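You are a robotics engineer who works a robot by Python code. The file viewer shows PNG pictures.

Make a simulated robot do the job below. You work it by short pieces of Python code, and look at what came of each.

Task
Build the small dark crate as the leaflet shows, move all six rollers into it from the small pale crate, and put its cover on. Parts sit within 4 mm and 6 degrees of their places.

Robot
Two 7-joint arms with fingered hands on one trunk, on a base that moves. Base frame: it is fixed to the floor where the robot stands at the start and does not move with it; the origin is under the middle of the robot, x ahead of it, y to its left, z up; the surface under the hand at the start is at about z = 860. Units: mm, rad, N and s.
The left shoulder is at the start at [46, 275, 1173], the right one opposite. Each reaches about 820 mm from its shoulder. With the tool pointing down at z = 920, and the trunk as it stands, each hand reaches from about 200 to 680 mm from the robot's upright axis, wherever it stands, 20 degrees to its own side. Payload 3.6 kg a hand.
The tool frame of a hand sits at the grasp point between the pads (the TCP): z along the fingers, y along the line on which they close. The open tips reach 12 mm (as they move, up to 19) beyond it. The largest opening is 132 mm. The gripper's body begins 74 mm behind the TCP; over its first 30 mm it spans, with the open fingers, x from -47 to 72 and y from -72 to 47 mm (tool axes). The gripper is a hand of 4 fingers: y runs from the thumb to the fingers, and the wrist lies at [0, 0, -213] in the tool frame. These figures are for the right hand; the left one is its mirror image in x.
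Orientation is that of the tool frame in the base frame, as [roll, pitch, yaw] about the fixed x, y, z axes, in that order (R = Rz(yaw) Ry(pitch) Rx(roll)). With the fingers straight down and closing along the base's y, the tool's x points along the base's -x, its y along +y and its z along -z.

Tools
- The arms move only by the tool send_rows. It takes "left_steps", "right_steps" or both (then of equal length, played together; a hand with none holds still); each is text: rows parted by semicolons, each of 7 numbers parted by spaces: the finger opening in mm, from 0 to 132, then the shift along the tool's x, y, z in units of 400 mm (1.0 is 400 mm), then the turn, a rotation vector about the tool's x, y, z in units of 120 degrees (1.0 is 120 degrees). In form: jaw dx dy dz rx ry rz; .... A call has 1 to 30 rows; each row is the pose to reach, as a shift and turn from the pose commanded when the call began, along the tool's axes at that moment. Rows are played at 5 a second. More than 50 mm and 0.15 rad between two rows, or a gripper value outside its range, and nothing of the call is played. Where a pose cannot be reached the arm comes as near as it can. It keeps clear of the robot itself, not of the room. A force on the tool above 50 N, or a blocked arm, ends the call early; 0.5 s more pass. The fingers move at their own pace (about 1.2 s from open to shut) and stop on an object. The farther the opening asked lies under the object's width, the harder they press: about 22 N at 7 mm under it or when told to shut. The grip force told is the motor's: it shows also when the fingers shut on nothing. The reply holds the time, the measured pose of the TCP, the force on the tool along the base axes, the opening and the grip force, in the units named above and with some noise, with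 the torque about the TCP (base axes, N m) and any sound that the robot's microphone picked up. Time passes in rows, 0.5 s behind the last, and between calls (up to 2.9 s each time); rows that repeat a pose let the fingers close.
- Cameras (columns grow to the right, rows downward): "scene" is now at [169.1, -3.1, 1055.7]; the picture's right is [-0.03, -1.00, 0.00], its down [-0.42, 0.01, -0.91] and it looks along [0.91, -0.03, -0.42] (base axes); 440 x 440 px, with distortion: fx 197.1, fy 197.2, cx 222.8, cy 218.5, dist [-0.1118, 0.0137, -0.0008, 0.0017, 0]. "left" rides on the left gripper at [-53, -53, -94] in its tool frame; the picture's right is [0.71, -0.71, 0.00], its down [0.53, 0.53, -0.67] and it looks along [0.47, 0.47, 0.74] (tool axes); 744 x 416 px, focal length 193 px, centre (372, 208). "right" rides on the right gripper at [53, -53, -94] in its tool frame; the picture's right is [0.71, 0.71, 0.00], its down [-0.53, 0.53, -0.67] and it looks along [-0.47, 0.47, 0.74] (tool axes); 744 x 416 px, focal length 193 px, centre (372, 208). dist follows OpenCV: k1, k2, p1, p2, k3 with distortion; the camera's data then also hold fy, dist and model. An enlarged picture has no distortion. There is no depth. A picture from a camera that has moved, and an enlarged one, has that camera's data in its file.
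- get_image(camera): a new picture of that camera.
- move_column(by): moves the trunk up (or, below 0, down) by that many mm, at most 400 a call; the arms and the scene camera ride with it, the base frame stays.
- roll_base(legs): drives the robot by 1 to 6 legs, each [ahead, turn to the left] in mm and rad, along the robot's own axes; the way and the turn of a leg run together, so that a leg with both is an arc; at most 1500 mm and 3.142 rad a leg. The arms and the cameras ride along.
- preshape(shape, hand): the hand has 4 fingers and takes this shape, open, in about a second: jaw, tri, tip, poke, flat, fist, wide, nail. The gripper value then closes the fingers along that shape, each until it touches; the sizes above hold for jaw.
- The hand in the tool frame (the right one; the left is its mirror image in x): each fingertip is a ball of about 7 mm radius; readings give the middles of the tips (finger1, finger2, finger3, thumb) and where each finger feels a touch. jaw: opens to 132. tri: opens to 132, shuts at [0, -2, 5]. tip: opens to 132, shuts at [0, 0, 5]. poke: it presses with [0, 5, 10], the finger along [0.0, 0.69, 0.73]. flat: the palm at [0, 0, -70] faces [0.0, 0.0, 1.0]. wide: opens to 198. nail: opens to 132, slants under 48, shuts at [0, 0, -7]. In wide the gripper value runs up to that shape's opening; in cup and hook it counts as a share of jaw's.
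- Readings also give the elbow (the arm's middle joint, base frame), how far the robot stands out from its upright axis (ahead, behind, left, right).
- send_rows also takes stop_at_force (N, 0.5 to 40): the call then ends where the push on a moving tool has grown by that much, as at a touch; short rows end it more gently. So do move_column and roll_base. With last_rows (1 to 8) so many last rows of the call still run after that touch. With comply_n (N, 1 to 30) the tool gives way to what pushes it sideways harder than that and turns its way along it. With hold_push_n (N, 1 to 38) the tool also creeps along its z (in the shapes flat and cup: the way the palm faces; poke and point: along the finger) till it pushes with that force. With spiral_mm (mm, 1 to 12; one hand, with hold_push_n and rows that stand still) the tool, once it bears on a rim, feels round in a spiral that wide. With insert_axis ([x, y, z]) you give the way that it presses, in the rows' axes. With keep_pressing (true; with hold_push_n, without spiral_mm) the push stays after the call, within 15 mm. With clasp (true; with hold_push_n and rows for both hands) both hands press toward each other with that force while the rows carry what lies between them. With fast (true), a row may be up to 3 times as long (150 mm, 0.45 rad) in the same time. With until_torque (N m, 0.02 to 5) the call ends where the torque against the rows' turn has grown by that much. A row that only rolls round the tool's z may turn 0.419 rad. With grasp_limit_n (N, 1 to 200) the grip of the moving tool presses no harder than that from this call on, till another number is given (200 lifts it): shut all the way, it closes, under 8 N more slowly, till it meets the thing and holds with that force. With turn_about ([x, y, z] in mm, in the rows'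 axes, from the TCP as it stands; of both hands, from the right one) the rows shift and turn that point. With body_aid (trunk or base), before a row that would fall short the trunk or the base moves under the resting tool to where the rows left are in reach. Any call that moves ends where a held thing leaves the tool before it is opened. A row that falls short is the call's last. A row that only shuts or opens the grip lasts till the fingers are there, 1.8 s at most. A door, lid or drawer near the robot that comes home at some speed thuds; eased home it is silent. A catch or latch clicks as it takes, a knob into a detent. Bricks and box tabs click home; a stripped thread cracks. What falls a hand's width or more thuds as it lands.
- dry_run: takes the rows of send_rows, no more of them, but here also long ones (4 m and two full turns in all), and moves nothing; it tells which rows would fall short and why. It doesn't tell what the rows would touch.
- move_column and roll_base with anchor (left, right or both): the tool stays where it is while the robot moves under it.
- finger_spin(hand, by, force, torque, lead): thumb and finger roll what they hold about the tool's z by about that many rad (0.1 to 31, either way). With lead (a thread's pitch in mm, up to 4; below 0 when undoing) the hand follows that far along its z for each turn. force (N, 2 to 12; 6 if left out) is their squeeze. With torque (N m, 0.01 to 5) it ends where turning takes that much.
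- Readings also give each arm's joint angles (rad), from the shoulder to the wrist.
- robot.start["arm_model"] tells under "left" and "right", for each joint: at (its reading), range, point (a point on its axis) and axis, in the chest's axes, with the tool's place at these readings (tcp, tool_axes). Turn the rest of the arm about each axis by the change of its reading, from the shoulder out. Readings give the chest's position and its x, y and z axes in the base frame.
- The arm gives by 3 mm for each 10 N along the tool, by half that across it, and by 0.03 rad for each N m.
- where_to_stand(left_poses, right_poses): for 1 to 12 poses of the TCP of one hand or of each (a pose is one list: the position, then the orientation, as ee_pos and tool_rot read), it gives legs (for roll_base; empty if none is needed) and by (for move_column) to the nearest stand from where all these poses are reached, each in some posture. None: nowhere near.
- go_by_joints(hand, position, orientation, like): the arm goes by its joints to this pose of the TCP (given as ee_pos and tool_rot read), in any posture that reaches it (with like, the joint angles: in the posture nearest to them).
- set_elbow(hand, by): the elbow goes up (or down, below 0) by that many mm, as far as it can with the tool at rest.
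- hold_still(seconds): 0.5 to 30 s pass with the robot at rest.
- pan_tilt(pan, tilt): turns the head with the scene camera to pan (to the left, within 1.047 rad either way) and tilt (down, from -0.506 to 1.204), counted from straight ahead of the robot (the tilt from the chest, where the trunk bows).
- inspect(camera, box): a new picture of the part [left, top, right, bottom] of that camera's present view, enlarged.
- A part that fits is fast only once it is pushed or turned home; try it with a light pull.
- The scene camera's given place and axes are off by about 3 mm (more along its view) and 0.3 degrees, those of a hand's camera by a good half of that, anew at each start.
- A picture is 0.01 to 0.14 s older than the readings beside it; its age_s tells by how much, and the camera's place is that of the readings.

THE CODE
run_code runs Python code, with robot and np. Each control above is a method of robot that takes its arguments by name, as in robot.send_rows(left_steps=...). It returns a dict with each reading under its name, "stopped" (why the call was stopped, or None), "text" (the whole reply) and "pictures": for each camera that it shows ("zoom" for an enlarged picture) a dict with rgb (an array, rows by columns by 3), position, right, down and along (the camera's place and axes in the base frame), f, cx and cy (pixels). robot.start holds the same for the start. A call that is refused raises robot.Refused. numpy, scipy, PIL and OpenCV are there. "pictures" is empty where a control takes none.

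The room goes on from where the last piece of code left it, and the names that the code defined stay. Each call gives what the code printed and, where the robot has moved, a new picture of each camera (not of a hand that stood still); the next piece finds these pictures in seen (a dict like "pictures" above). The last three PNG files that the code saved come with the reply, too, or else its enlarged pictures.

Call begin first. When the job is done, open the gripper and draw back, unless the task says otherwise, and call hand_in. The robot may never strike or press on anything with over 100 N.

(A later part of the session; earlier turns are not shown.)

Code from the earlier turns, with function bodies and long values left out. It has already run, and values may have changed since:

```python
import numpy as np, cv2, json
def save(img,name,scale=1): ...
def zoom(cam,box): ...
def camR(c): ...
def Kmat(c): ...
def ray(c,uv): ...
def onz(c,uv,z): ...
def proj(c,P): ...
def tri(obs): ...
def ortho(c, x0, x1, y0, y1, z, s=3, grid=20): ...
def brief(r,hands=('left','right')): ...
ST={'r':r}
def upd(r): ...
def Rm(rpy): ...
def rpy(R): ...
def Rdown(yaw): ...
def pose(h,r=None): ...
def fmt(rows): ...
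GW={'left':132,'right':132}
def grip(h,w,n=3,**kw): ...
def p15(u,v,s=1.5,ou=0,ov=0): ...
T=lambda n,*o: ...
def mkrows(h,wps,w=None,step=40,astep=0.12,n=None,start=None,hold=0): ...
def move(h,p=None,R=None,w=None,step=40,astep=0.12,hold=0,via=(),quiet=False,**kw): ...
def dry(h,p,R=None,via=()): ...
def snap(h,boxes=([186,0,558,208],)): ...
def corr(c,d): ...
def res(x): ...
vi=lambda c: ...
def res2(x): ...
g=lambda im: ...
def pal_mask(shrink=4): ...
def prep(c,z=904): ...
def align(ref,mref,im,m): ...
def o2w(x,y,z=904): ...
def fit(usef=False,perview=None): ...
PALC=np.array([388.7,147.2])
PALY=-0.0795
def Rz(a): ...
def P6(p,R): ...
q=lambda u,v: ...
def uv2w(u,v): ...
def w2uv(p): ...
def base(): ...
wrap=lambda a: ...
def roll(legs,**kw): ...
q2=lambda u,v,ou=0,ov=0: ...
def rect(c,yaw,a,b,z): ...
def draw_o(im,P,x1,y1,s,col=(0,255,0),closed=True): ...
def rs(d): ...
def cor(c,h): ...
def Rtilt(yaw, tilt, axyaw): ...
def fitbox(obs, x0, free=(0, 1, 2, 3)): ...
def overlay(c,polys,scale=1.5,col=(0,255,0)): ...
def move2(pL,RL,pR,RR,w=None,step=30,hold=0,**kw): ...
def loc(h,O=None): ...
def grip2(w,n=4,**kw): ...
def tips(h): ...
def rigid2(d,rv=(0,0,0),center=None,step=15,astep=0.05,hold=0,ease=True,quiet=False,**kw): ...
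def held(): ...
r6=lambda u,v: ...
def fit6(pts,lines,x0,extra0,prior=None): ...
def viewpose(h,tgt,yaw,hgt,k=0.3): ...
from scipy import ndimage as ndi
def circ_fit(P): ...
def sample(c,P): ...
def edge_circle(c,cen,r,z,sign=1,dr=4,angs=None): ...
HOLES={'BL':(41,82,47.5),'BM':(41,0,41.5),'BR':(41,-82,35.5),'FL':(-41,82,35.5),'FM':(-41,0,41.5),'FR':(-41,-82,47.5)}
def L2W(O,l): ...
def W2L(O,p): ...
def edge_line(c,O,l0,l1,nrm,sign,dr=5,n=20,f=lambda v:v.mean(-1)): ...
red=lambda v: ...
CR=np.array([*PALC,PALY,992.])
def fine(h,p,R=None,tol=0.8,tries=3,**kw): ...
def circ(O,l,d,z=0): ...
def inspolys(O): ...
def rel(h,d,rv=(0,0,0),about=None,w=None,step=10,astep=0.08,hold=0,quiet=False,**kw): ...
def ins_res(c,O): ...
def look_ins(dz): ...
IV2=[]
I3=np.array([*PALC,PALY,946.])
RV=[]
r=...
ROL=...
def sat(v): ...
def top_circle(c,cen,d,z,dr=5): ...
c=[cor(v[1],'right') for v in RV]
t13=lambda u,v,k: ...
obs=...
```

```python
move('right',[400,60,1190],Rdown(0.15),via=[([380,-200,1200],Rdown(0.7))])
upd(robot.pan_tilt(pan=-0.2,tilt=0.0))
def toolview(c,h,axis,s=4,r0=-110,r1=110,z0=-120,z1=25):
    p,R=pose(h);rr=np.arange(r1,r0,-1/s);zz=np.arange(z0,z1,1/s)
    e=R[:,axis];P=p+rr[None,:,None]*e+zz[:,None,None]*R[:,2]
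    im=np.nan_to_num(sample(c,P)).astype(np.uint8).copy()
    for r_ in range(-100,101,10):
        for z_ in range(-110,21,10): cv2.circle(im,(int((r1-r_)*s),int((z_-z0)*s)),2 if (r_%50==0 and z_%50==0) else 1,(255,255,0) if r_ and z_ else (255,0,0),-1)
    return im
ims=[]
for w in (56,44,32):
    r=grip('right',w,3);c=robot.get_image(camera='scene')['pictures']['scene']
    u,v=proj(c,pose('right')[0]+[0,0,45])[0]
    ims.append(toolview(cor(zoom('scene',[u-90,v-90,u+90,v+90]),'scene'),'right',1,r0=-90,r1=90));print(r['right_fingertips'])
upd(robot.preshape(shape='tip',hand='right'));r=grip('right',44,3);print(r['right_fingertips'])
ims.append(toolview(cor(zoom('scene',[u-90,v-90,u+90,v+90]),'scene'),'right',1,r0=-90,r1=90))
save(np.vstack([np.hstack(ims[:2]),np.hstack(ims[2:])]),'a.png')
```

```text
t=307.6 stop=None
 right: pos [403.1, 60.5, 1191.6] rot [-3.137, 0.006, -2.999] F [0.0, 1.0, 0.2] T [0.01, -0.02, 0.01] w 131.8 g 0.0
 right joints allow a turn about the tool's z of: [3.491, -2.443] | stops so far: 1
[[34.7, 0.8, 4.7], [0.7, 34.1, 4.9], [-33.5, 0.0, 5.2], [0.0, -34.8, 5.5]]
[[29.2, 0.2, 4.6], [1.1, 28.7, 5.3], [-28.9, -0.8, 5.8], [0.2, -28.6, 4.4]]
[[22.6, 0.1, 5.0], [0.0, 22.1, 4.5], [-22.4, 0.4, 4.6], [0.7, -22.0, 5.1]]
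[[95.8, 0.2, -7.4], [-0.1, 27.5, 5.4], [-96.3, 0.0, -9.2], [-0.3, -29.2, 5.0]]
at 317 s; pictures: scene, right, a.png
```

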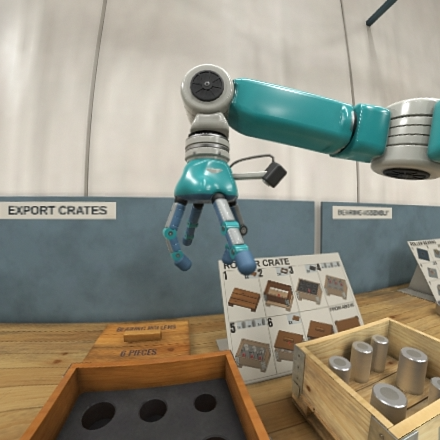

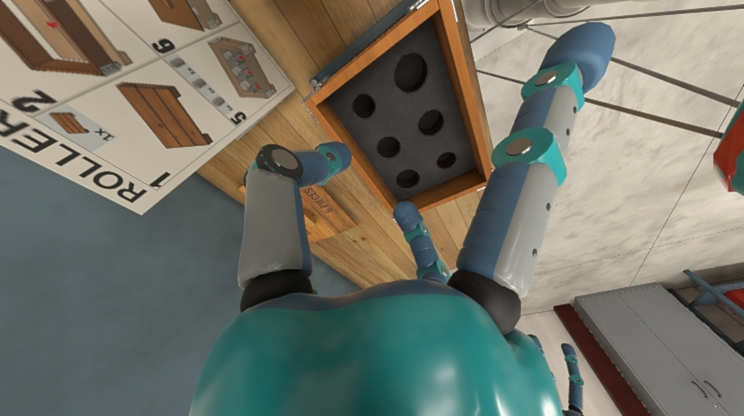

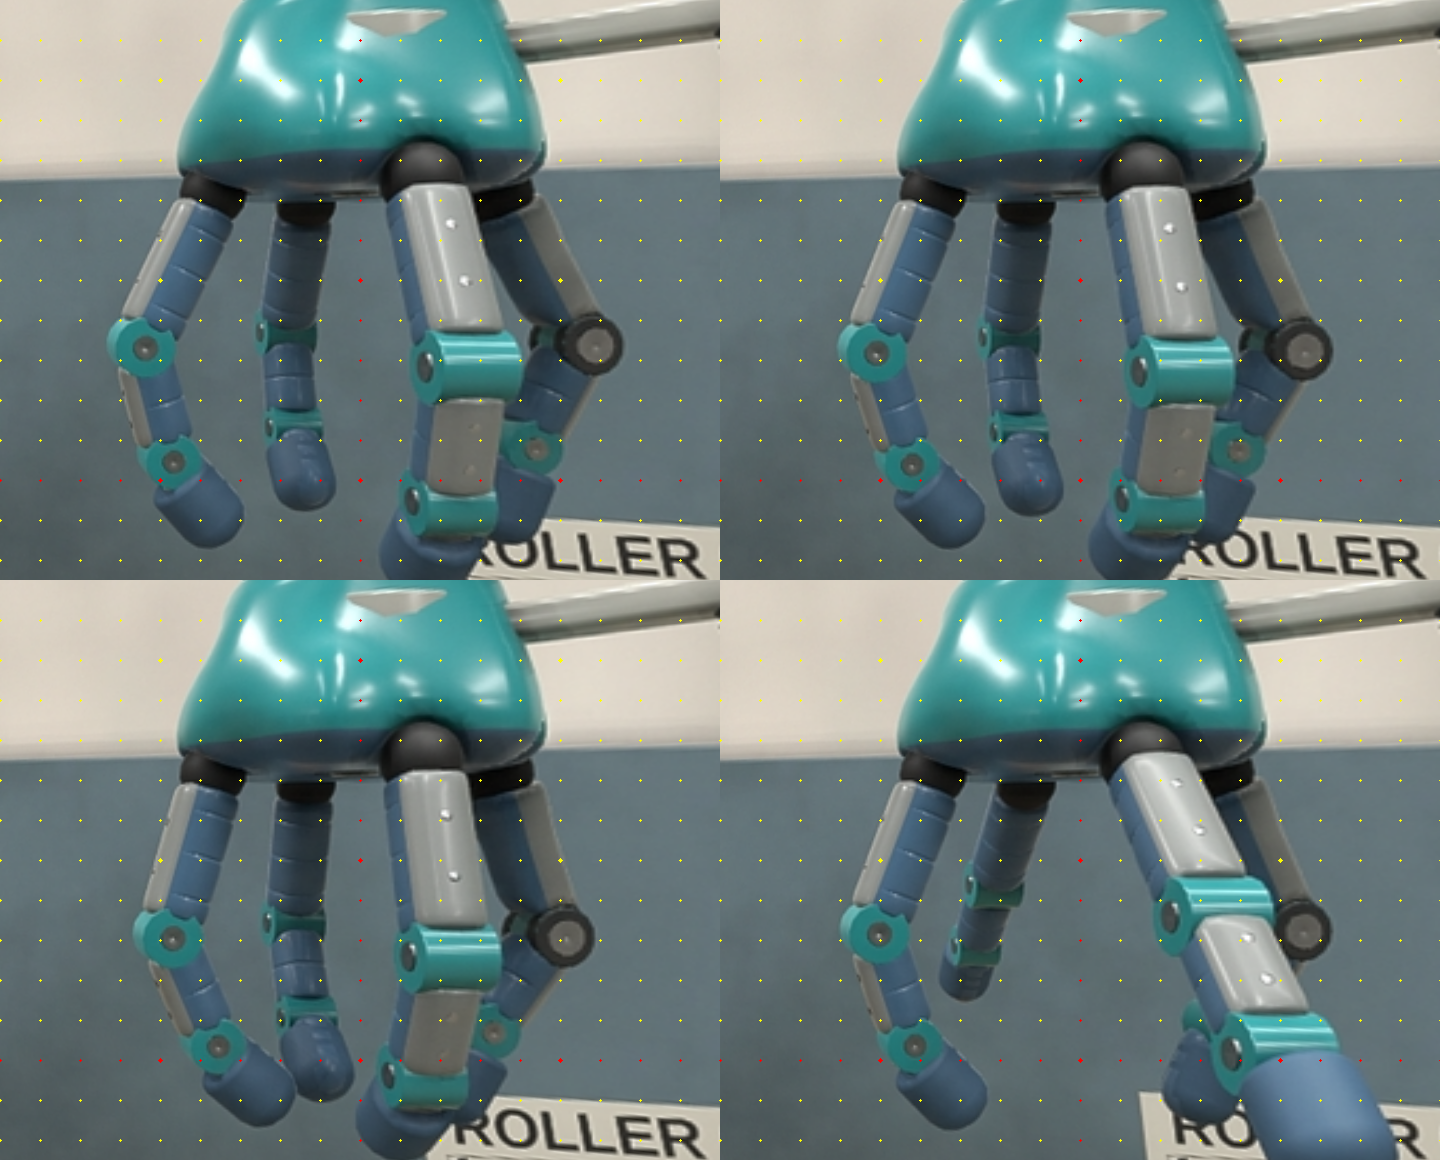

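```python
upd(robot.preshape(shape='jaw',hand='right'));GW['right']=132
PALE=np.array([343.8,-264.3,-0.0404,991.])
lum=lambda v:v.mean(-1)
for v in RV[:3]:
    c=cor(v[1],'right')
    print('back',edge_line(c,PALE,(88,110,0),(88,-110,0),(1,0,0),1,f=lum),'front',edge_line(c,PALE,(-88,110,0),(-88,-110,0),(-1,0,0),1,f=lum),'left',edge_line(c,PALE,(75,128,0),(-75,128,0),(0,1,0),1,f=lum),'right',edge_line(c,PALE,(75,-128,0),(-75,-128,0),(0,-1,0),1,f=lum))
polys=[rect(PALE,PALE[2],200,280,991),rect(PALE,PALE[2],176,256,991)]
save(np.vstack([overlay(cor(v[1],'right'),polys,1.3) for v in RV[:3]]),'b.png')
```

```text
back [1.2, 0.14] front [-0.22, 0.37] left None right None
back [-0.4, 0.33] front [1.56, 0.42] left [1.42, -0.03] right [1.72, -0.42]
back [2.47, 0.27] front [-0.39, 0.13] left [1.78, 0.23] right [2.34, -0.12]
at 318 s; pictures: scene, right, b.png
```

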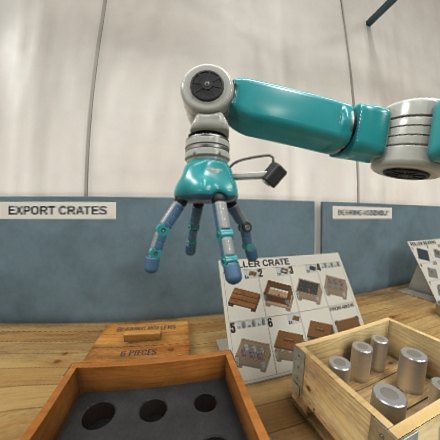

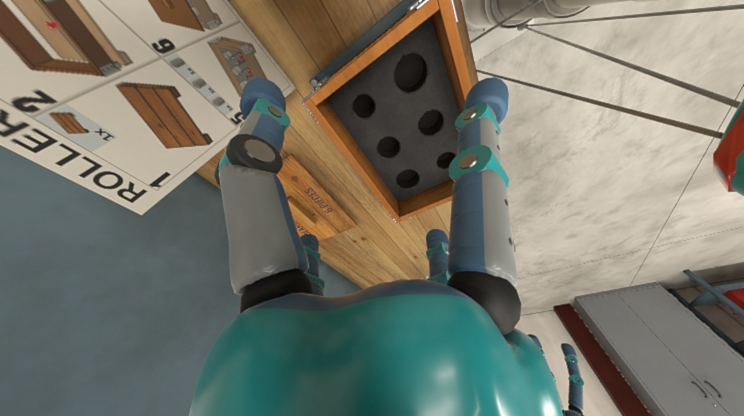

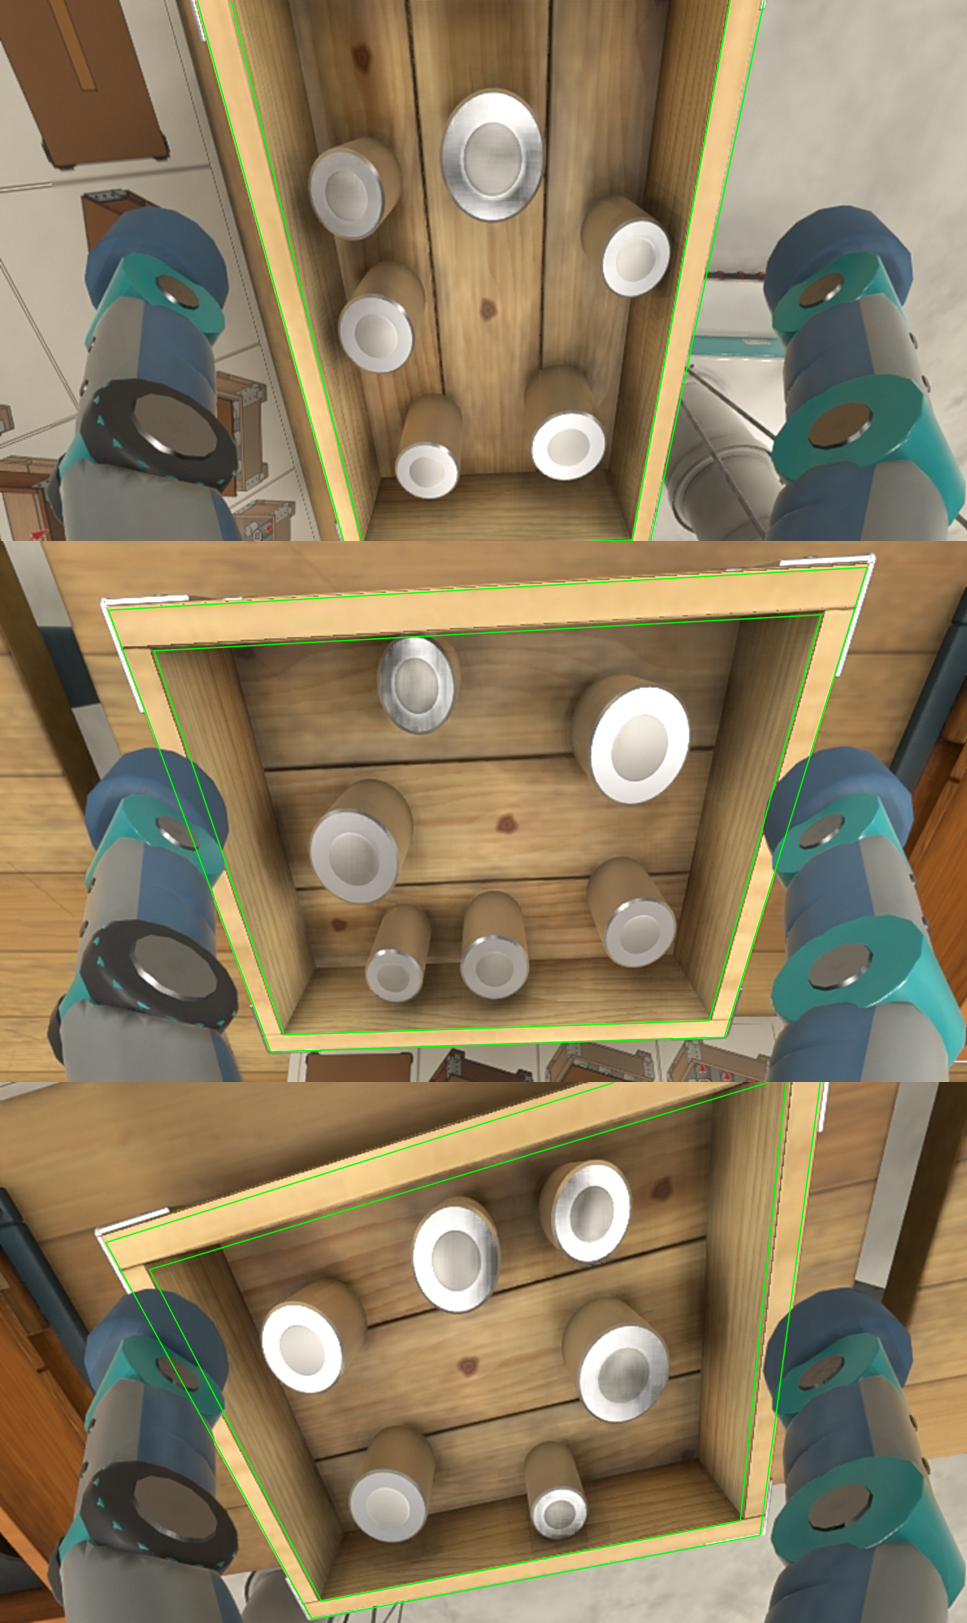

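```python
PALE=np.array([344.2,-264.3,-0.0404,991.])
ROL={'M1':[389.5,-181.4,39],'M2':[404.0,-265.3,39],'S1':[404.0,-326.0,33],'L1':[337.4,-333.6,45],'L2':[301.3,-191.8,45],'S2':[271.1,-289.9,33]}
RTOP=971.
def finger_pts(w,shape):
    rt=w/2+6.5
    f=np.array([[rt,5],[rt+12.3,-7],[48+(rt-22.5)*.667,-35],[37,-78]])
    s=np.array([[95,-6],[85,-20],[66,-44],[37,-78]])
    out=[]
    for k,d in enumerate(([1,0],[0,1],[-1,0],[0,-1])):
        g=s if (shape=='tip' and k%2==0) else f
        q=np.concatenate([np.linspace(g[i],g[i+1],8) for i in range(3)])
        out.append(np.c_[q[:,0]*d[0],q[:,0]*d[1],q[:,1]])
    return np.concatenate(out)
def sd_box(P,c,hs):
    q=np.abs(P-c)-hs;return np.linalg.norm(np.maximum(q,0),axis=1)+np.minimum(q.max(1),0)
def clearance(p,R,w,shape,crate,inner,rolls,ztop,rad=8.5,sweep=60):
    P0=p+finger_pts(w,shape)@R.T
    P=np.concatenate([P0+[0,0,dz] for dz in np.arange(0,sweep+1,6)])
    Q=(P-np.r_[crate[:2],crate[3]])@Rz(crate[2]);a,b_=inner
    dw=min(sd_box(Q,np.array(c),np.array(h)).min() for c,h in (((a+6,0,-45),(7,b_+13,45)),((-a-6,0,-45),(7,b_+13,45)),((0,b_+6,-45),(a+13,7,45)),((0,-b_-6,-45),(a+13,7,45))))+1
    dr=99
    for x,y,d in rolls:
        q=np.c_[np.linalg.norm(P[:,:2]-[x,y],axis=1)-d/2,P[:,2]-ztop]
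        dr=min(dr,(np.linalg.norm(np.maximum(q,0),axis=1)+np.minimum(q.max(1),0)).min())
    return round(dw-rad,1),round(dr-rad,1)
for n,(x,y,d) in ROL.items():
    oth=[v for k,v in ROL.items() if k!=n]
    print(n,W2L(PALE,[x,y,0])[:2],[clearance(np.array([x,y,RTOP-dz]),Rdown(PALE[2]+np.pi/4),d+10,'jaw',PALE,(90,129.5),oth,RTOP) for dz in (3,6,10)],'tip',clearance(np.array([x,y,RTOP-6]),Rdown(PALE[2]),d+10,'tip',PALE,(90,129.5),oth,RTOP))
for n,(a,b_,d) in HOLES.items():
    print(n,[[clearance(L2W(CR,(a,b_,975-dz-992)),Rdown(PALY+np.pi/4),d-2.5+ex,'jaw',CR,(88,128),[],975)[0] for ex in(-2,6)] for dz in (3,6,10)])
GYR=PALY+np.pi/4
for yaw in (GYR,GYR-np.pi/2,GYR-np.pi):
    print(yaw);dry('right',L2W(CR,(41,82,-24)),Rdown(yaw),via=[(L2W(CR,(41,82,100)),Rdown(yaw))])
    dry('right',L2W(CR,(-41,82,-24)),Rdown(yaw),via=[(L2W(CR,(-41,82,100)),Rdown(yaw))])
```

```text
M1 [41.91 84.66] [(np.float64(1.4), np.float64(26.3)), (np.float64(0.5), np.float64(25.8)), (np.float64(-0.5), np.float64(25.0))] tip (np.float64(-11.4), np.float64(-8.5))
M2 [59.79  1.42] [(np.float64(-11.5), np.float64(16.4)), (np.float64(-12.1), np.float64(16.2)), (np.float64(-13.1), np.float64(16.2))] tip (np.float64(21.5), np.float64(-7.1))
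S1 [ 62.24 -59.23] [(np.float64(-11.5), np.float64(11.3)), (np.float64(-12.7), np.float64(10.9)), (np.float64(-13.8), np.float64(10.4))] tip (np.float64(12.3), np.float64(-7.1))
L1 [ -4.   -69.52] [(np.float64(14.4), np.float64(11.6)), (np.float64(13.7), np.float64(10.8)), (np.float64(12.7), np.float64(9.7))] tip (np.float64(-14.4), np.float64(3.2))
L2 [-45.79  70.71] [(np.float64(-0.8), np.float64(30.3)), (np.float64(-1.7), np.float64(29.8)), (np.float64(-2.6), np.float64(29.3))] tip (np.float64(-2.6), np.float64(-8.5))
S2 [-72.01 -28.53] [(np.float64(-14.0), np.float64(10.7)), (np.float64(-14.0), np.float64(9.7)), (np.float64(-14.0), np.float64(8.3))] tip (np.float64(9.5), np.float64(16.5))
BL [[np.float64(4.8), np.float64(2.6)], [np.float64(4.0), np.float64(2.0)], [np.float64(2.9), np.float64(1.1)]]
BM [[np.float64(7.4), np.float64(5.2)], [np.float64(6.5), np.float64(4.4)], [np.float64(5.3), np.float64(3.4)]]
BR [[np.float64(8.1), np.float64(5.9)], [np.float64(7.1), np.float64(5.0)], [np.float64(5.8), np.float64(3.9)]]
FL [[np.float64(8.1), np.float64(5.9)], [np.float64(7.1), np.float64(5.0)], [np.float64(5.8), np.float64(3.9)]]
FM [[np.float64(7.4), np.float64(5.2)], [np.float64(6.5), np.float64(4.4)], [np.float64(5.3), np.float64(3.4)]]
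FR [[np.float64(4.8), np.float64(2.6)], [np.float64(4.0), np.float64(2.0)], [np.float64(2.9), np.float64(1.1)]]
0.7058981633974483
right hand would fall short: row 7, 8 (row 7: the arm would meet the robot's body; short by 10.0 mm and 0.0 rad; the last pose is in reach with the trunk moved by -100.0 mm; with body_aid the robot looks for a place from which the rows are in reach)
right fingertips at the last pose, as now bent (base frame): [[383.0, 183.0, 961.0], [389.0, 282.0, 963.0], [492.0, 275.0, 964.0], [482.0, 172.0, 962.0]]
every row is in reach
right fingertips at the last pose, as now bent (base frame): [[301.0, 189.0, 961.0], [307.0, 289.0, 963.0], [410.0, 282.0, 964.0], [401.0, 179.0, 962.0]]
-0.8648981633974483
right hand would fall short: row 10, 11 (row 10: the arm would meet the robot's body; short by 10.0 mm and 0.0 rad; the last pose is in reach with the trunk moved by -100.0 mm; with body_aid the robot looks for a place from which the rows are in reach)
right fingertips at the last pose, as now bent (base frame): [[391.0, 280.0, 961.0], [491.0, 274.0, 963.0], [484.0, 171.0, 963.0], [381.0, 181.0, 963.0]]
every row is in reach
right fingertips at the last pose, as now bent (base frame): [[309.0, 286.0, 961.0], [409.0, 280.0, 963.0], [402.0, 177.0, 963.0], [299.0, 187.0, 963.0]]
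-2.4356944901923447
right hand would fall short: row 21, 22 (row 21: the arm would meet the robot's body; short by 15.0 mm and 0.0 rad; the last pose is in reach with the trunk moved by -100.0 mm; with body_aid the robot looks for a place from which the rows are in reach)
right fingertips at the last pose, as now bent (base frame): [[488.0, 272.0, 961.0], [482.0, 172.0, 962.0], [379.0, 179.0, 964.0], [389.0, 282.0, 963.0]]
every row is in reach
right fingertips at the last pose, as now bent (base frame): [[407.0, 279.0, 961.0], [401.0, 179.0, 962.0], [298.0, 186.0, 964.0], [307.0, 289.0, 963.0]]
at 318 s; pictures: scene
```

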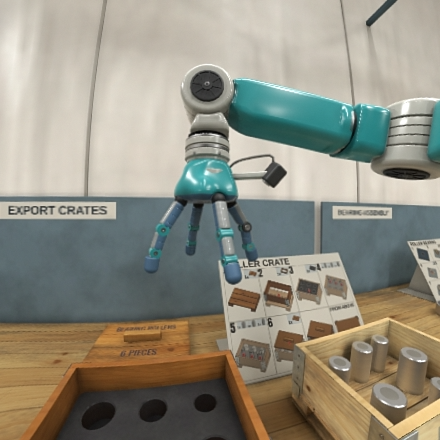

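```python
grip('right',132,2)
r=upd(robot.move_column(by=-90));print(r['chest position']);upd(robot.pan_tilt(pan=-0.25,tilt=0.5))
for n in ('BL','FL','FR'):
    dry('right',L2W(CR,(*HOLES[n][:2],-26)),Rdown(GYR),via=[(L2W(CR,(*HOLES[n][:2],100)),Rdown(GYR))])
def meas_roller(n,show=True,ztop=None):
    zt=ztop or RTOP;x,y,d=ROL[n];upd(robot.hold_still(seconds=0.5))
    c0=cor(robot.get_image(camera='right')['pictures']['right'],'right');u,v=proj(c0,[x,y,zt])[0]
    c=cor(zoom('right',[u-90,max(0,v-50),u+90,max(0,v-50)+100]),'right')
    # rim of the top: take the arc on the far side from the camera plus the inner disc
    o=top_circle(c,(x,y),d,zt-1.5,dr=4);print(n,'circle',o[0],round(o[1],2))
    if show:
        O=np.array([o[0][0],o[0][1],0,zt-1.5]);O2=np.array([x,y,0,zt-1.5])
        save(overlay(c,[circ(O,(0,0),2*o[0][2]),circ(O2,(0,0),d)],1.5,[(0,255,0),(255,0,0)]),'a.png')
    return o[0]
n='L1';x,y,d=ROL[n];Rg=Rdown(PALE[2]+np.pi/4)
move('right',[x,y,RTOP+45],Rg,w=60,via=[([x,y,1100],Rg)],hold=2)
o=meas_roller(n)
```

```text
[-11.7, 158.3, 1209.1]
every row is in reach
right fingertips at the last pose, as now bent (base frame): [[381.0, 179.0, 960.0], [389.0, 282.0, 960.0], [492.0, 273.0, 960.0], [483.0, 171.0, 960.0]]
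every row is in reach
right fingertips at the last pose, as now bent (base frame): [[299.0, 185.0, 960.0], [307.0, 288.0, 960.0], [410.0, 280.0, 960.0], [401.0, 178.0, 960.0]]
every row is in reach
right fingertips at the last pose, as now bent (base frame): [[286.0, 21.0, 959.0], [294.0, 124.0, 960.0], [397.0, 116.0, 960.0], [389.0, 14.0, 959.0]]
t=324.8 stop=None
 right: pos [336.9, -335.2, 1012.8] rot [3.135, 0.001, -2.399] F [-0.5, -0.7, 0.0] T [0.01, -0.03, -0.02] w 59.8 g 0.2
 right joints allow a turn about the tool's z of: [4.887, -1.047] | stops so far: 1
L1 circle [ 337.34 -330.65   23.85] 1.76
at 325 s; pictures: scene, right, left, a.png
```

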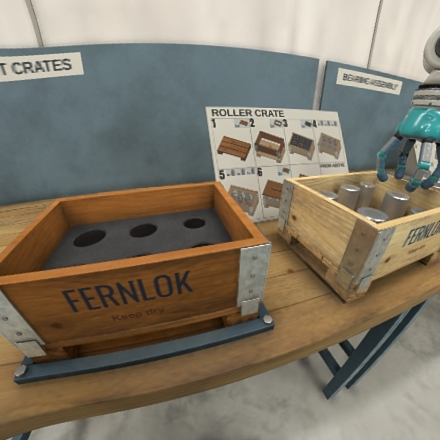

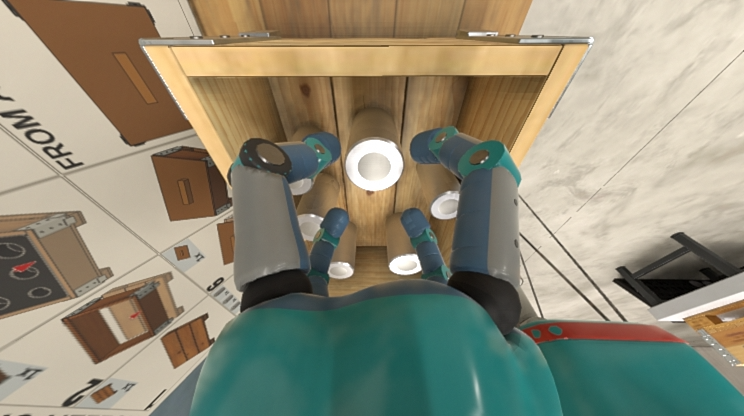

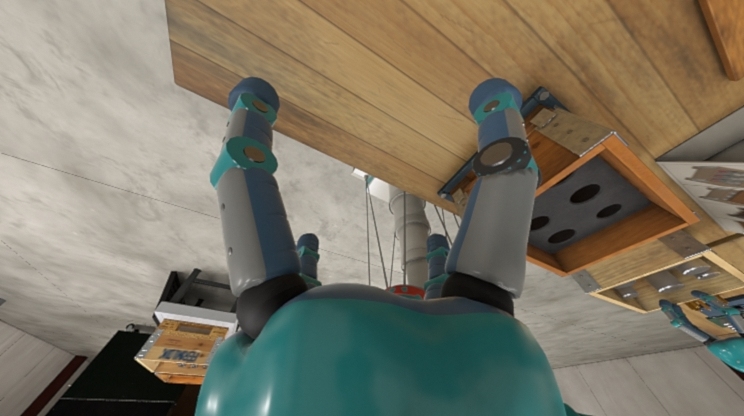

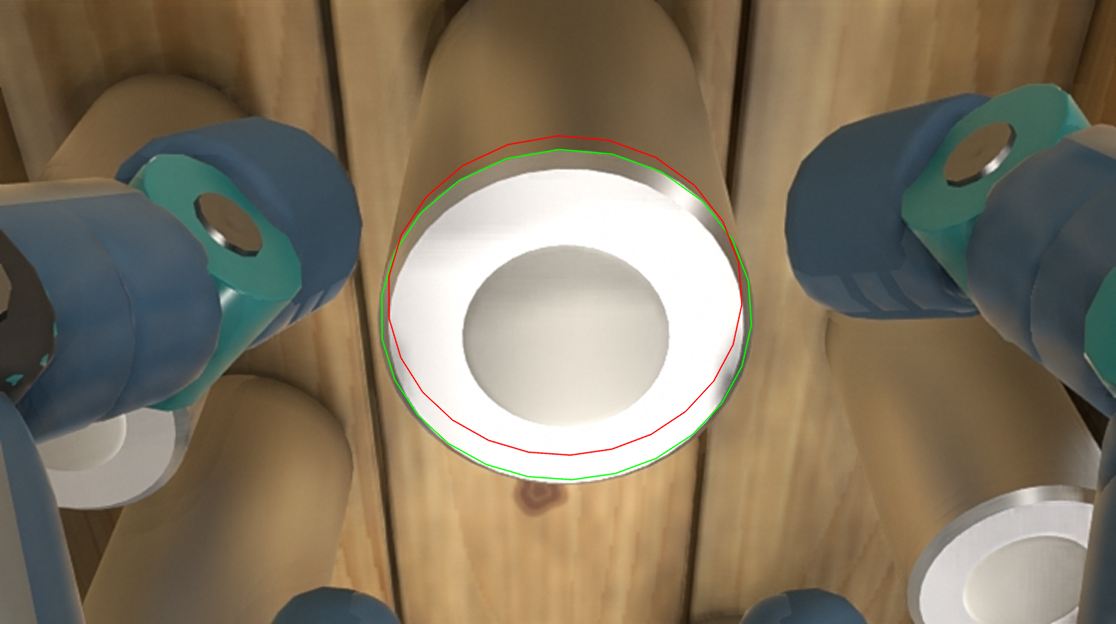

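```python
def disc(c,cen,r,z,dr=4):
    an=np.linspace(0,2*np.pi,72,endpoint=False);D=np.c_[np.cos(an),np.sin(an)];cen=np.array(cen[:2],float);o=None
    for dr_ in (dr,2):
        rr=np.arange(r-dr_,r+dr_,0.05)
        P=np.concatenate([cen+D[:,None]*rr[None,:,None],np.full((len(an),len(rr),1),z)],2)
        v=sample(c,P).mean(-1);ok=~np.isnan(v).any(1)
        if ok.sum()<50: return None
        k=ndi.gaussian_filter1d(v[ok],6,axis=1,order=1).argmax(1)
        o=circ_fit(cen+D[ok]*rr[k][:,None]);cen=o[0][:2];r=o[0][2]
    return o
cN=cor(zoom('right',[285,115,465,215]),'right')
for n,(x,y,d) in ROL.items():
    ob=[];ds=[]
    for c in [cor(v[1],'right') for v in RV[:3]]+([cN] if n=='L1' else []):
        o=disc(c,(x,y+(3 if c is cN else 0)),d*.28,972)
        ob.append((c,proj(c,[*o[0][:2],972])[0]));ds.append((*o[0].round(1).tolist(),round(float(o[1]),2)))
    P,e=tri(ob);print(n,P,e,ds)
print(cN['position'],pose('right')[0])
```

```text
M1 [ 390.07 -181.79  971.79] [0.26, 0.19, 0.19] [(390.3, -181.9, 10.8, 0.37), (389.8, -182.0, 10.7, 0.3), (390.0, -181.7, 11.0, 0.12)]
M2 [ 404.49 -265.28  972.16] [0.55, 0.45, 0.17] [(404.9, -264.8, 10.6, 0.22), (404.1, -265.5, 10.9, 0.25), (404.5, -265.4, 11.1, 0.06)]
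S1 [ 404.94 -326.2   972.18] [0.63, 0.49, 0.33] [(405.4, -325.7, 9.0, 0.52), (404.5, -326.4, 9.3, 0.25), (405.0, -326.5, 9.4, 0.07)]
L1 [ 337.7  -333.25  974.94] [0.24, 0.7, 0.92, 0.78] [(337.9, -333.1, 12.7, 0.05), (337.8, -334.0, 12.4, 0.24), (337.7, -334.1, 12.8, 0.08), (337.4, -330.7, 13.2, 0.04)]
L2 [ 301.21 -191.71  971.64] [0.37, 0.34, 0.29] [(301.6, -191.9, 12.6, 0.17), (300.9, -192.0, 12.7, 0.11), (301.2, -191.6, 11.7, 0.45)]
S2 [ 271.18 -289.86  972.47] [0.85, 0.65, 0.3] [(271.7, -289.2, 9.2, 0.37), (270.6, -290.2, 9.4, 0.05), (270.9, -290.2, 9.4, 0.11)]
[ 336.3  -410.1  1106.18] [ 336.8 -335.1 1012.9]
at 325 s; pictures: 414_zoom.png
```

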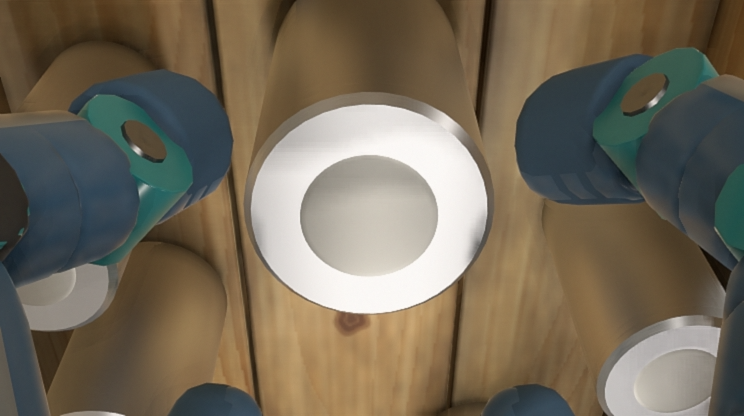

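```python
RTOP=974.5
def tipinfo(h='right'):
    r=ST['r'];print('tips',r[h+'_fingertips'],'touch',r.get(h+'_touch'),'w',r[h+'_width'],'g',r[h+'_grasp_force'],'meanF',r.get(h+'_mean force'))
r=move('right',[337.6,-332.6,RTOP-6.5],Rg,w=60,step=8,stop_at_force=4)
if r['stopped'] is None:
    r=grip('right',46,2);r=grip('right',25,4);brief(r,('right',));tipinfo()
```

```text
t=327.5 stop=None
 right: pos [339.0, -330.8, 968.9] rot [-3.139, 0.005, -2.396] F [1.1, -0.2, 0.5] T [-0.01, 0.01, 0.0] w 59.8 g 0.1
 right joints allow a turn about the tool's z of: [4.712, -1.047] | stops so far: 1
t=330.4 stop=None
 right: pos [338.7, -331.3, 968.9] rot [-3.141, 0.004, -2.396] F [-0.7, -1.2, -0.1] T [0.03, 0.07, 0.01] w 38.4 g 15.6
 right joints allow a turn about the tool's z of: [4.712, -1.047] | stops so far: 1
tips [[27.5, 0.1, 6.2], [-0.2, 27.4, 5.0], [-25.3, 0.5, 4.7], [-0.5, -26.5, 5.0]] touch [[23.2, 0.2, 5.9], [-0.2, 23.6, 5.1], [-20.8, 0.2, 5.1], [-0.8, -21.8, 5.2]] w 38.4 g 15.6 meanF [-0.25, -1.05, 0.2]
at 330 s; pictures: scene, right
```

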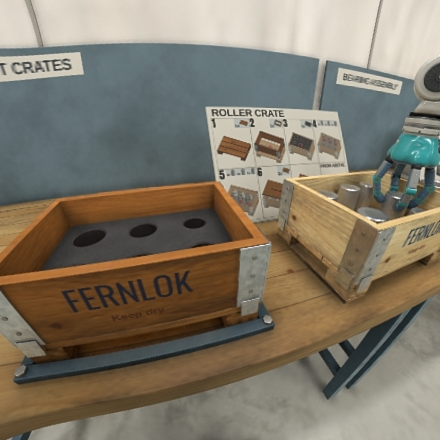

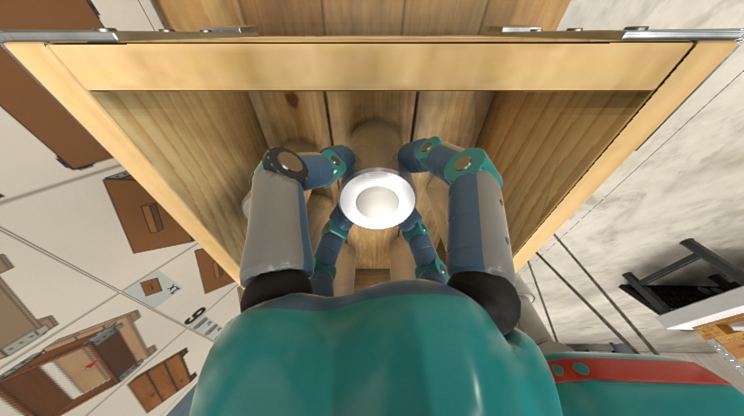

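```python
g0=zoom('right',[300,110,450,250])
r=rel('right',[0,0,12],step=3,hold=4);tipinfo()
g1=zoom('right',[300,110,450,250])
upd(robot.hold_still(seconds=2));tipinfo()
g2=zoom('right',[300,110,450,250])
save(np.hstack([g['rgb'][:,160:590] for g in (g0,g1,g2)]),'a.png')
```

```text
t=332.5 stop=None
 right: pos [339.2, -330.6, 979.7] rot [-3.141, 0.005, -2.396] F [0.7, 0.0, -9.7] T [0.03, 0.0, 0.02] w 38.4 g 22.4
 right joints allow a turn about the tool's z of: [4.887, -1.047] | stops so far: 1
tips [[27.6, 0.2, 5.7], [0.5, 26.4, 5.3], [-25.3, 0.5, 4.7], [0.1, -24.5, 4.9]] touch [[24.2, 0.2, 5.4], [0.1, 23.2, 4.2], [-20.7, 0.1, 4.8], [0.1, -22.5, 4.8]] w 38.4 g 22.4 meanF [0.04, -0.03, -9.12]
tips [[27.6, 0.2, 5.7], [0.5, 26.4, 5.3], [-25.3, 0.5, 4.7], [0.1, -24.5, 4.9]] touch [[24.1, 0.1, 5.2], [0.2, 23.1, 5.2], [-21.2, -0.3, 4.5], [-0.3, -21.8, 4.6]] w 37.8 g 21.7 meanF [-0.07, -0.02, -9.49]
at 334 s; pictures: scene, right, a.png
```

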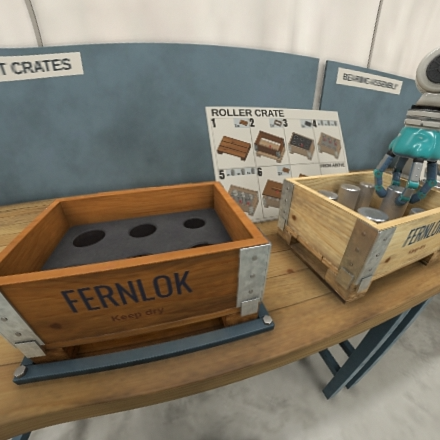

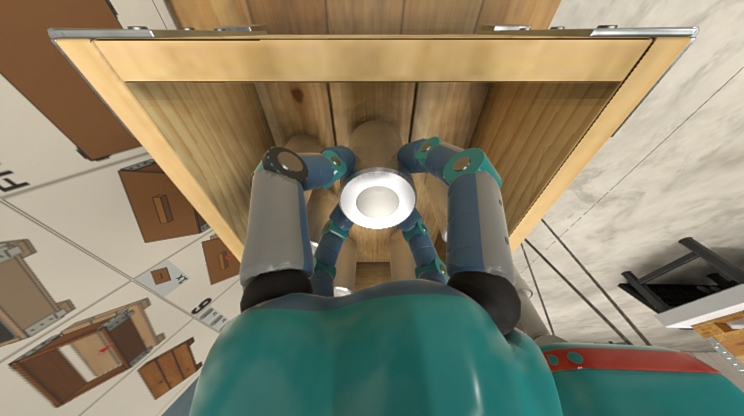

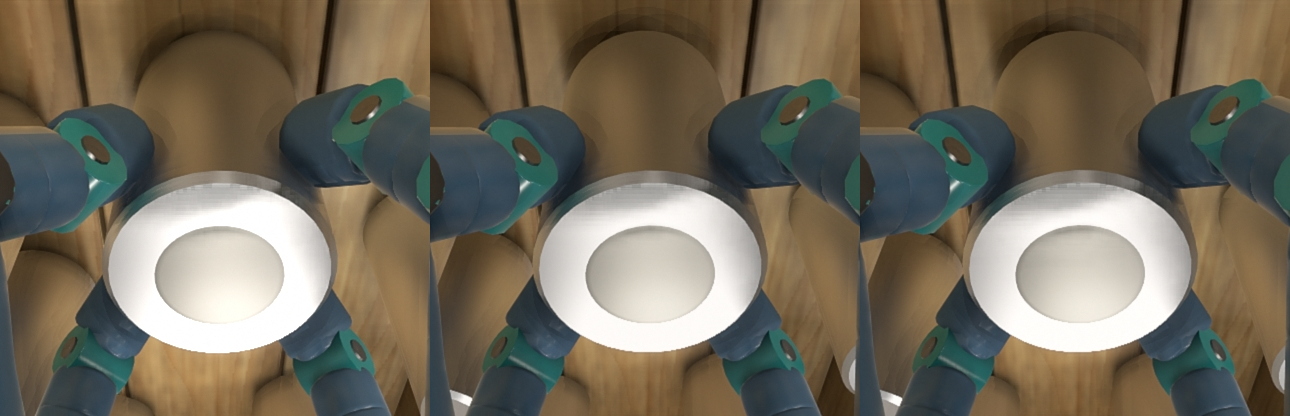

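```python
I3=np.array([*PALC,PALY,946.])
def held_center(d,zt):
    # centre of the held roller's top, in the base frame, from the disc on its top
    p,R=pose('right');c0=cor(robot.get_image(camera='right')['pictures']['right'],'right')
    c=cor(zoom('right',[300,140,450,250]),'right')
    o=disc(c,p[:2],d*.282,p[2]+zt);return o,c
def carry(hole,zg,dz=8):
    p0=pose('right')[0];tg=L2W(I3,HOLES[hole][:2]);tg[2]=zg+44+dz
    r=rel('right',[0,0,1095-p0[2]],step=15,quiet=True)
    assert r['stopped'] is None and r['right_grasp_force']>10
    r=move('right',[tg[0],tg[1],1095],Rdown(GYR),step=25,quiet=True)
    assert r['stopped'] is None and r['right_grasp_force']>10
    return move('right',tg,Rdown(GYR),step=12,hold=3)
def bright(c,g=0.6): return dict(c,rgb=(255*(c['rgb']/255.)**g).astype(np.uint8))
def look_hole(hole,d,zt,zb):
    upd(robot.hold_still(seconds=0.5));p,R=pose('right')
    o,c=held_center(d,zt);print('roller top',W2L(I3,[*o[0][:2],0])[:2],'r',o[0][2],o[1],'tcp',W2L(I3,p))
    c=cor(zoom('right',[300,85,450,185]),'right')
    O=np.array([o[0][0],o[0][1],0,p[2]-zb])
    save(overlay(bright(c),inspolys(I3)+[circ(O,(0,0),d,1.5),circ(O,(0,0),d,zb+zt-1.5)],2,[(0,255,0)]*7+[(255,255,0)]*2),'a.png')
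    cf=cor(robot.get_image(camera='right')['pictures']['right'],'right')
    save(overlay(bright(cf),inspolys(I3)+[rect(CR,CR[2],176,256,992)],2),'b.png')
    return c
ZG=969.
carry('BL',ZG)
cH=look_hole('BL',45,7,67)
```

```text
t=344.2 stop=None
 right: pos [435.5, 224.7, 1021.4] rot [-3.14, 0.001, -2.438] F [-0.4, -0.3, -9.7] T [0.02, 0.0, 0.03] w 38.1 g 22.4
 right joints allow a turn about the tool's z of: [4.014, -1.745] | stops so far: 1
roller top [39.65 79.71] r 12.724399230999976 0.02797997396360811 tcp [40.51 80.87 75.4 ]
at 345 s; pictures: scene, right, a.png, b.png
```

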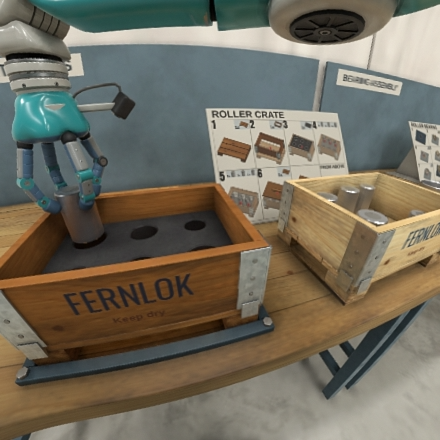

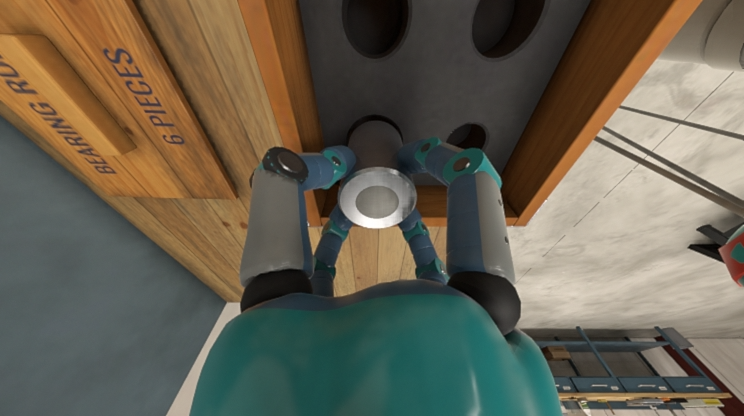

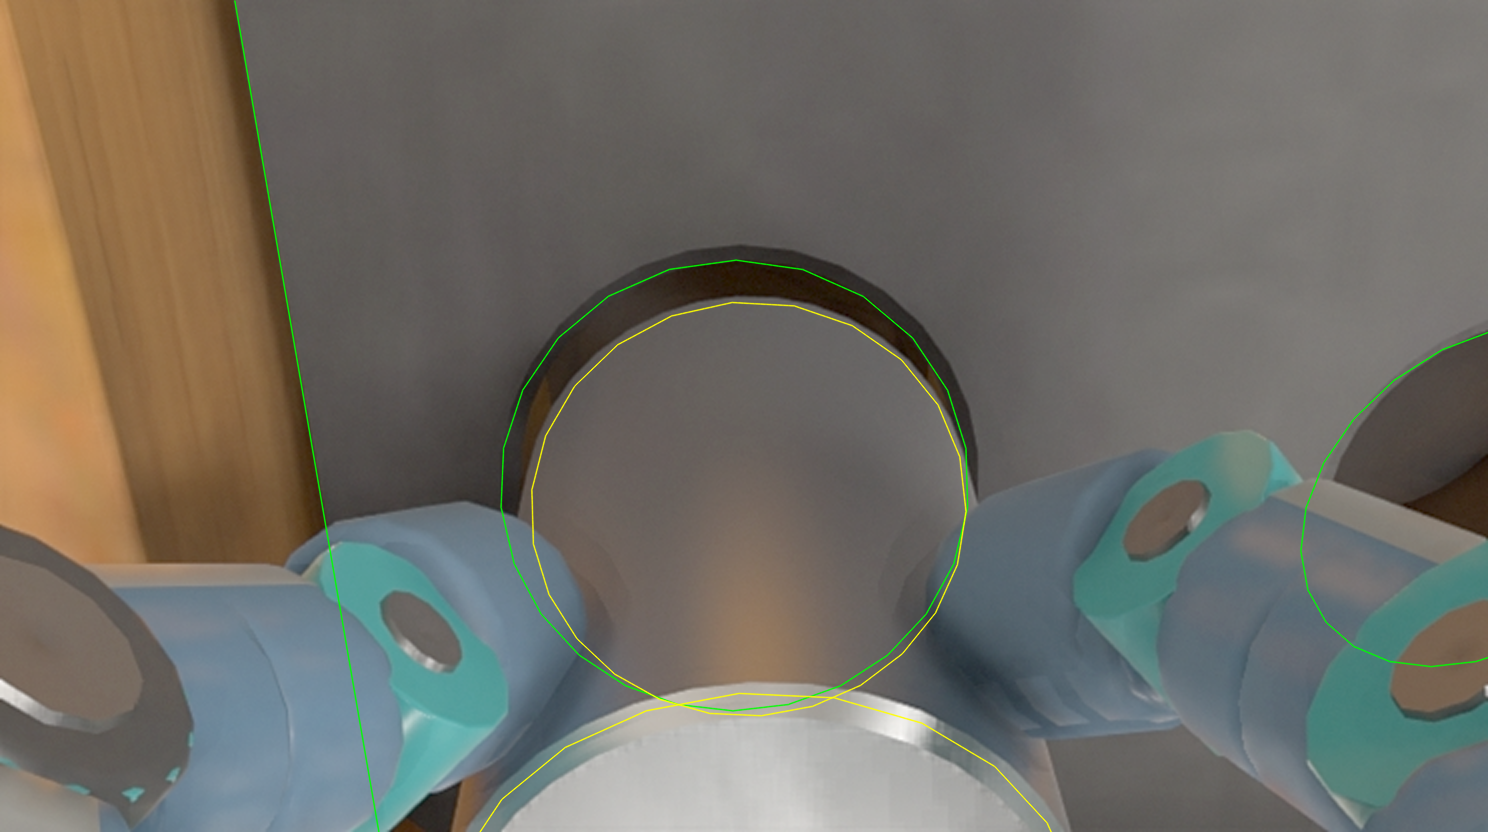

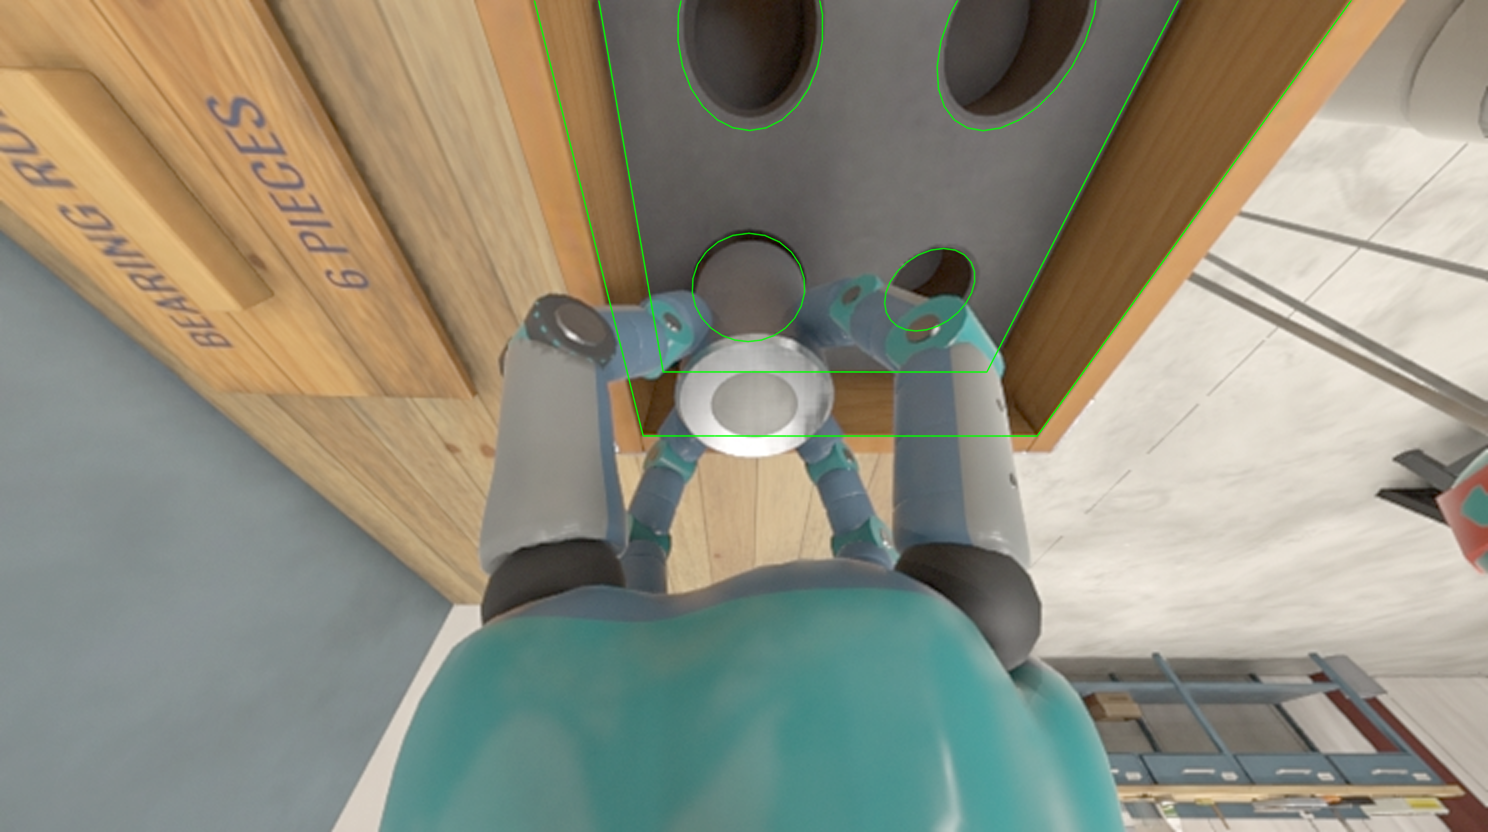

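```python
r=rel('right',Rz(PALY)@[0.8,1.3,0],hold=1,quiet=True)
r=rel('right',[0,0,-22],step=2,stop_at_force=5);print(W2L(I3,pose('right')[0]))
```

```text
t=348.5 stop=None
 right: pos [436.5, 226.7, 998.1] rot [-3.14, 0.001, -2.438] F [0.9, 0.2, -10.2] T [-0.01, -0.03, 0.0] w 38.0 g 21.5
 right joints allow a turn about the tool's z of: [4.014, -1.745] | stops so far: 1
[41.34 83.05 52.1 ]
at 348 s; pictures: scene, right
```

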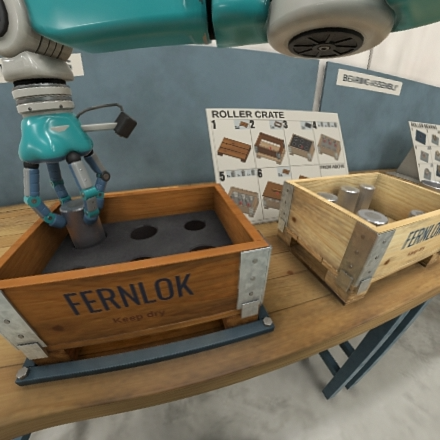

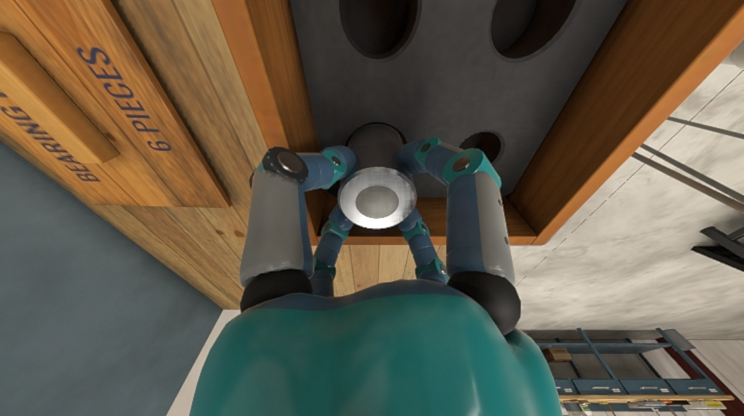

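```python
r=rel('right',[0,0,-32],step=2.5,stop_at_force=7);print(W2L(I3,pose('right')[0]))
upd(robot.hold_still(seconds=0.6));tipinfo();brief(ST['r'],('right',))
```

```text
t=351.4 stop=stopped in row 12 (right hand): the force on the tool changed by as much as was asked; the commanded pose now lies on the row's line, as far along as the tool got
 right: pos [438.7, 226.0, 974.9] rot [-3.14, -0.001, -2.438] F [0.1, -0.4, -5.6] T [-0.01, 0.01, 0.0] w 38.1 g 22.0
 right joints allow a turn about the tool's z of: [4.014, -1.745] | stops so far: 1 | stopped in row 12 (right hand): the force on the tool changed by as much as was asked; the commanded pose now lies on the row's line, as far along as the tool got
[43.58 82.52 28.9 ]
tips [[27.6, 0.2, 5.7], [0.5, 26.4, 5.3], [-25.3, 0.5, 4.7], [-0.1, -25.6, 4.6]] touch [[23.7, -0.8, 6.4], [-0.1, 22.9, 5.4], [-21.8, 0.0, 4.7], [0.0, -21.7, 4.7]] w 38.1 g 22.2 meanF [0.24, -0.7, -5.69]
t=352.0 stop=None
 right: pos [438.8, 226.0, 975.0] rot [-3.14, -0.001, -2.438] F [-0.3, 0.2, -6.7] T [-0.04, -0.01, -0.03] w 38.1 g 22.2
 stops so far: 1
at 352 s; pictures: scene, right
```

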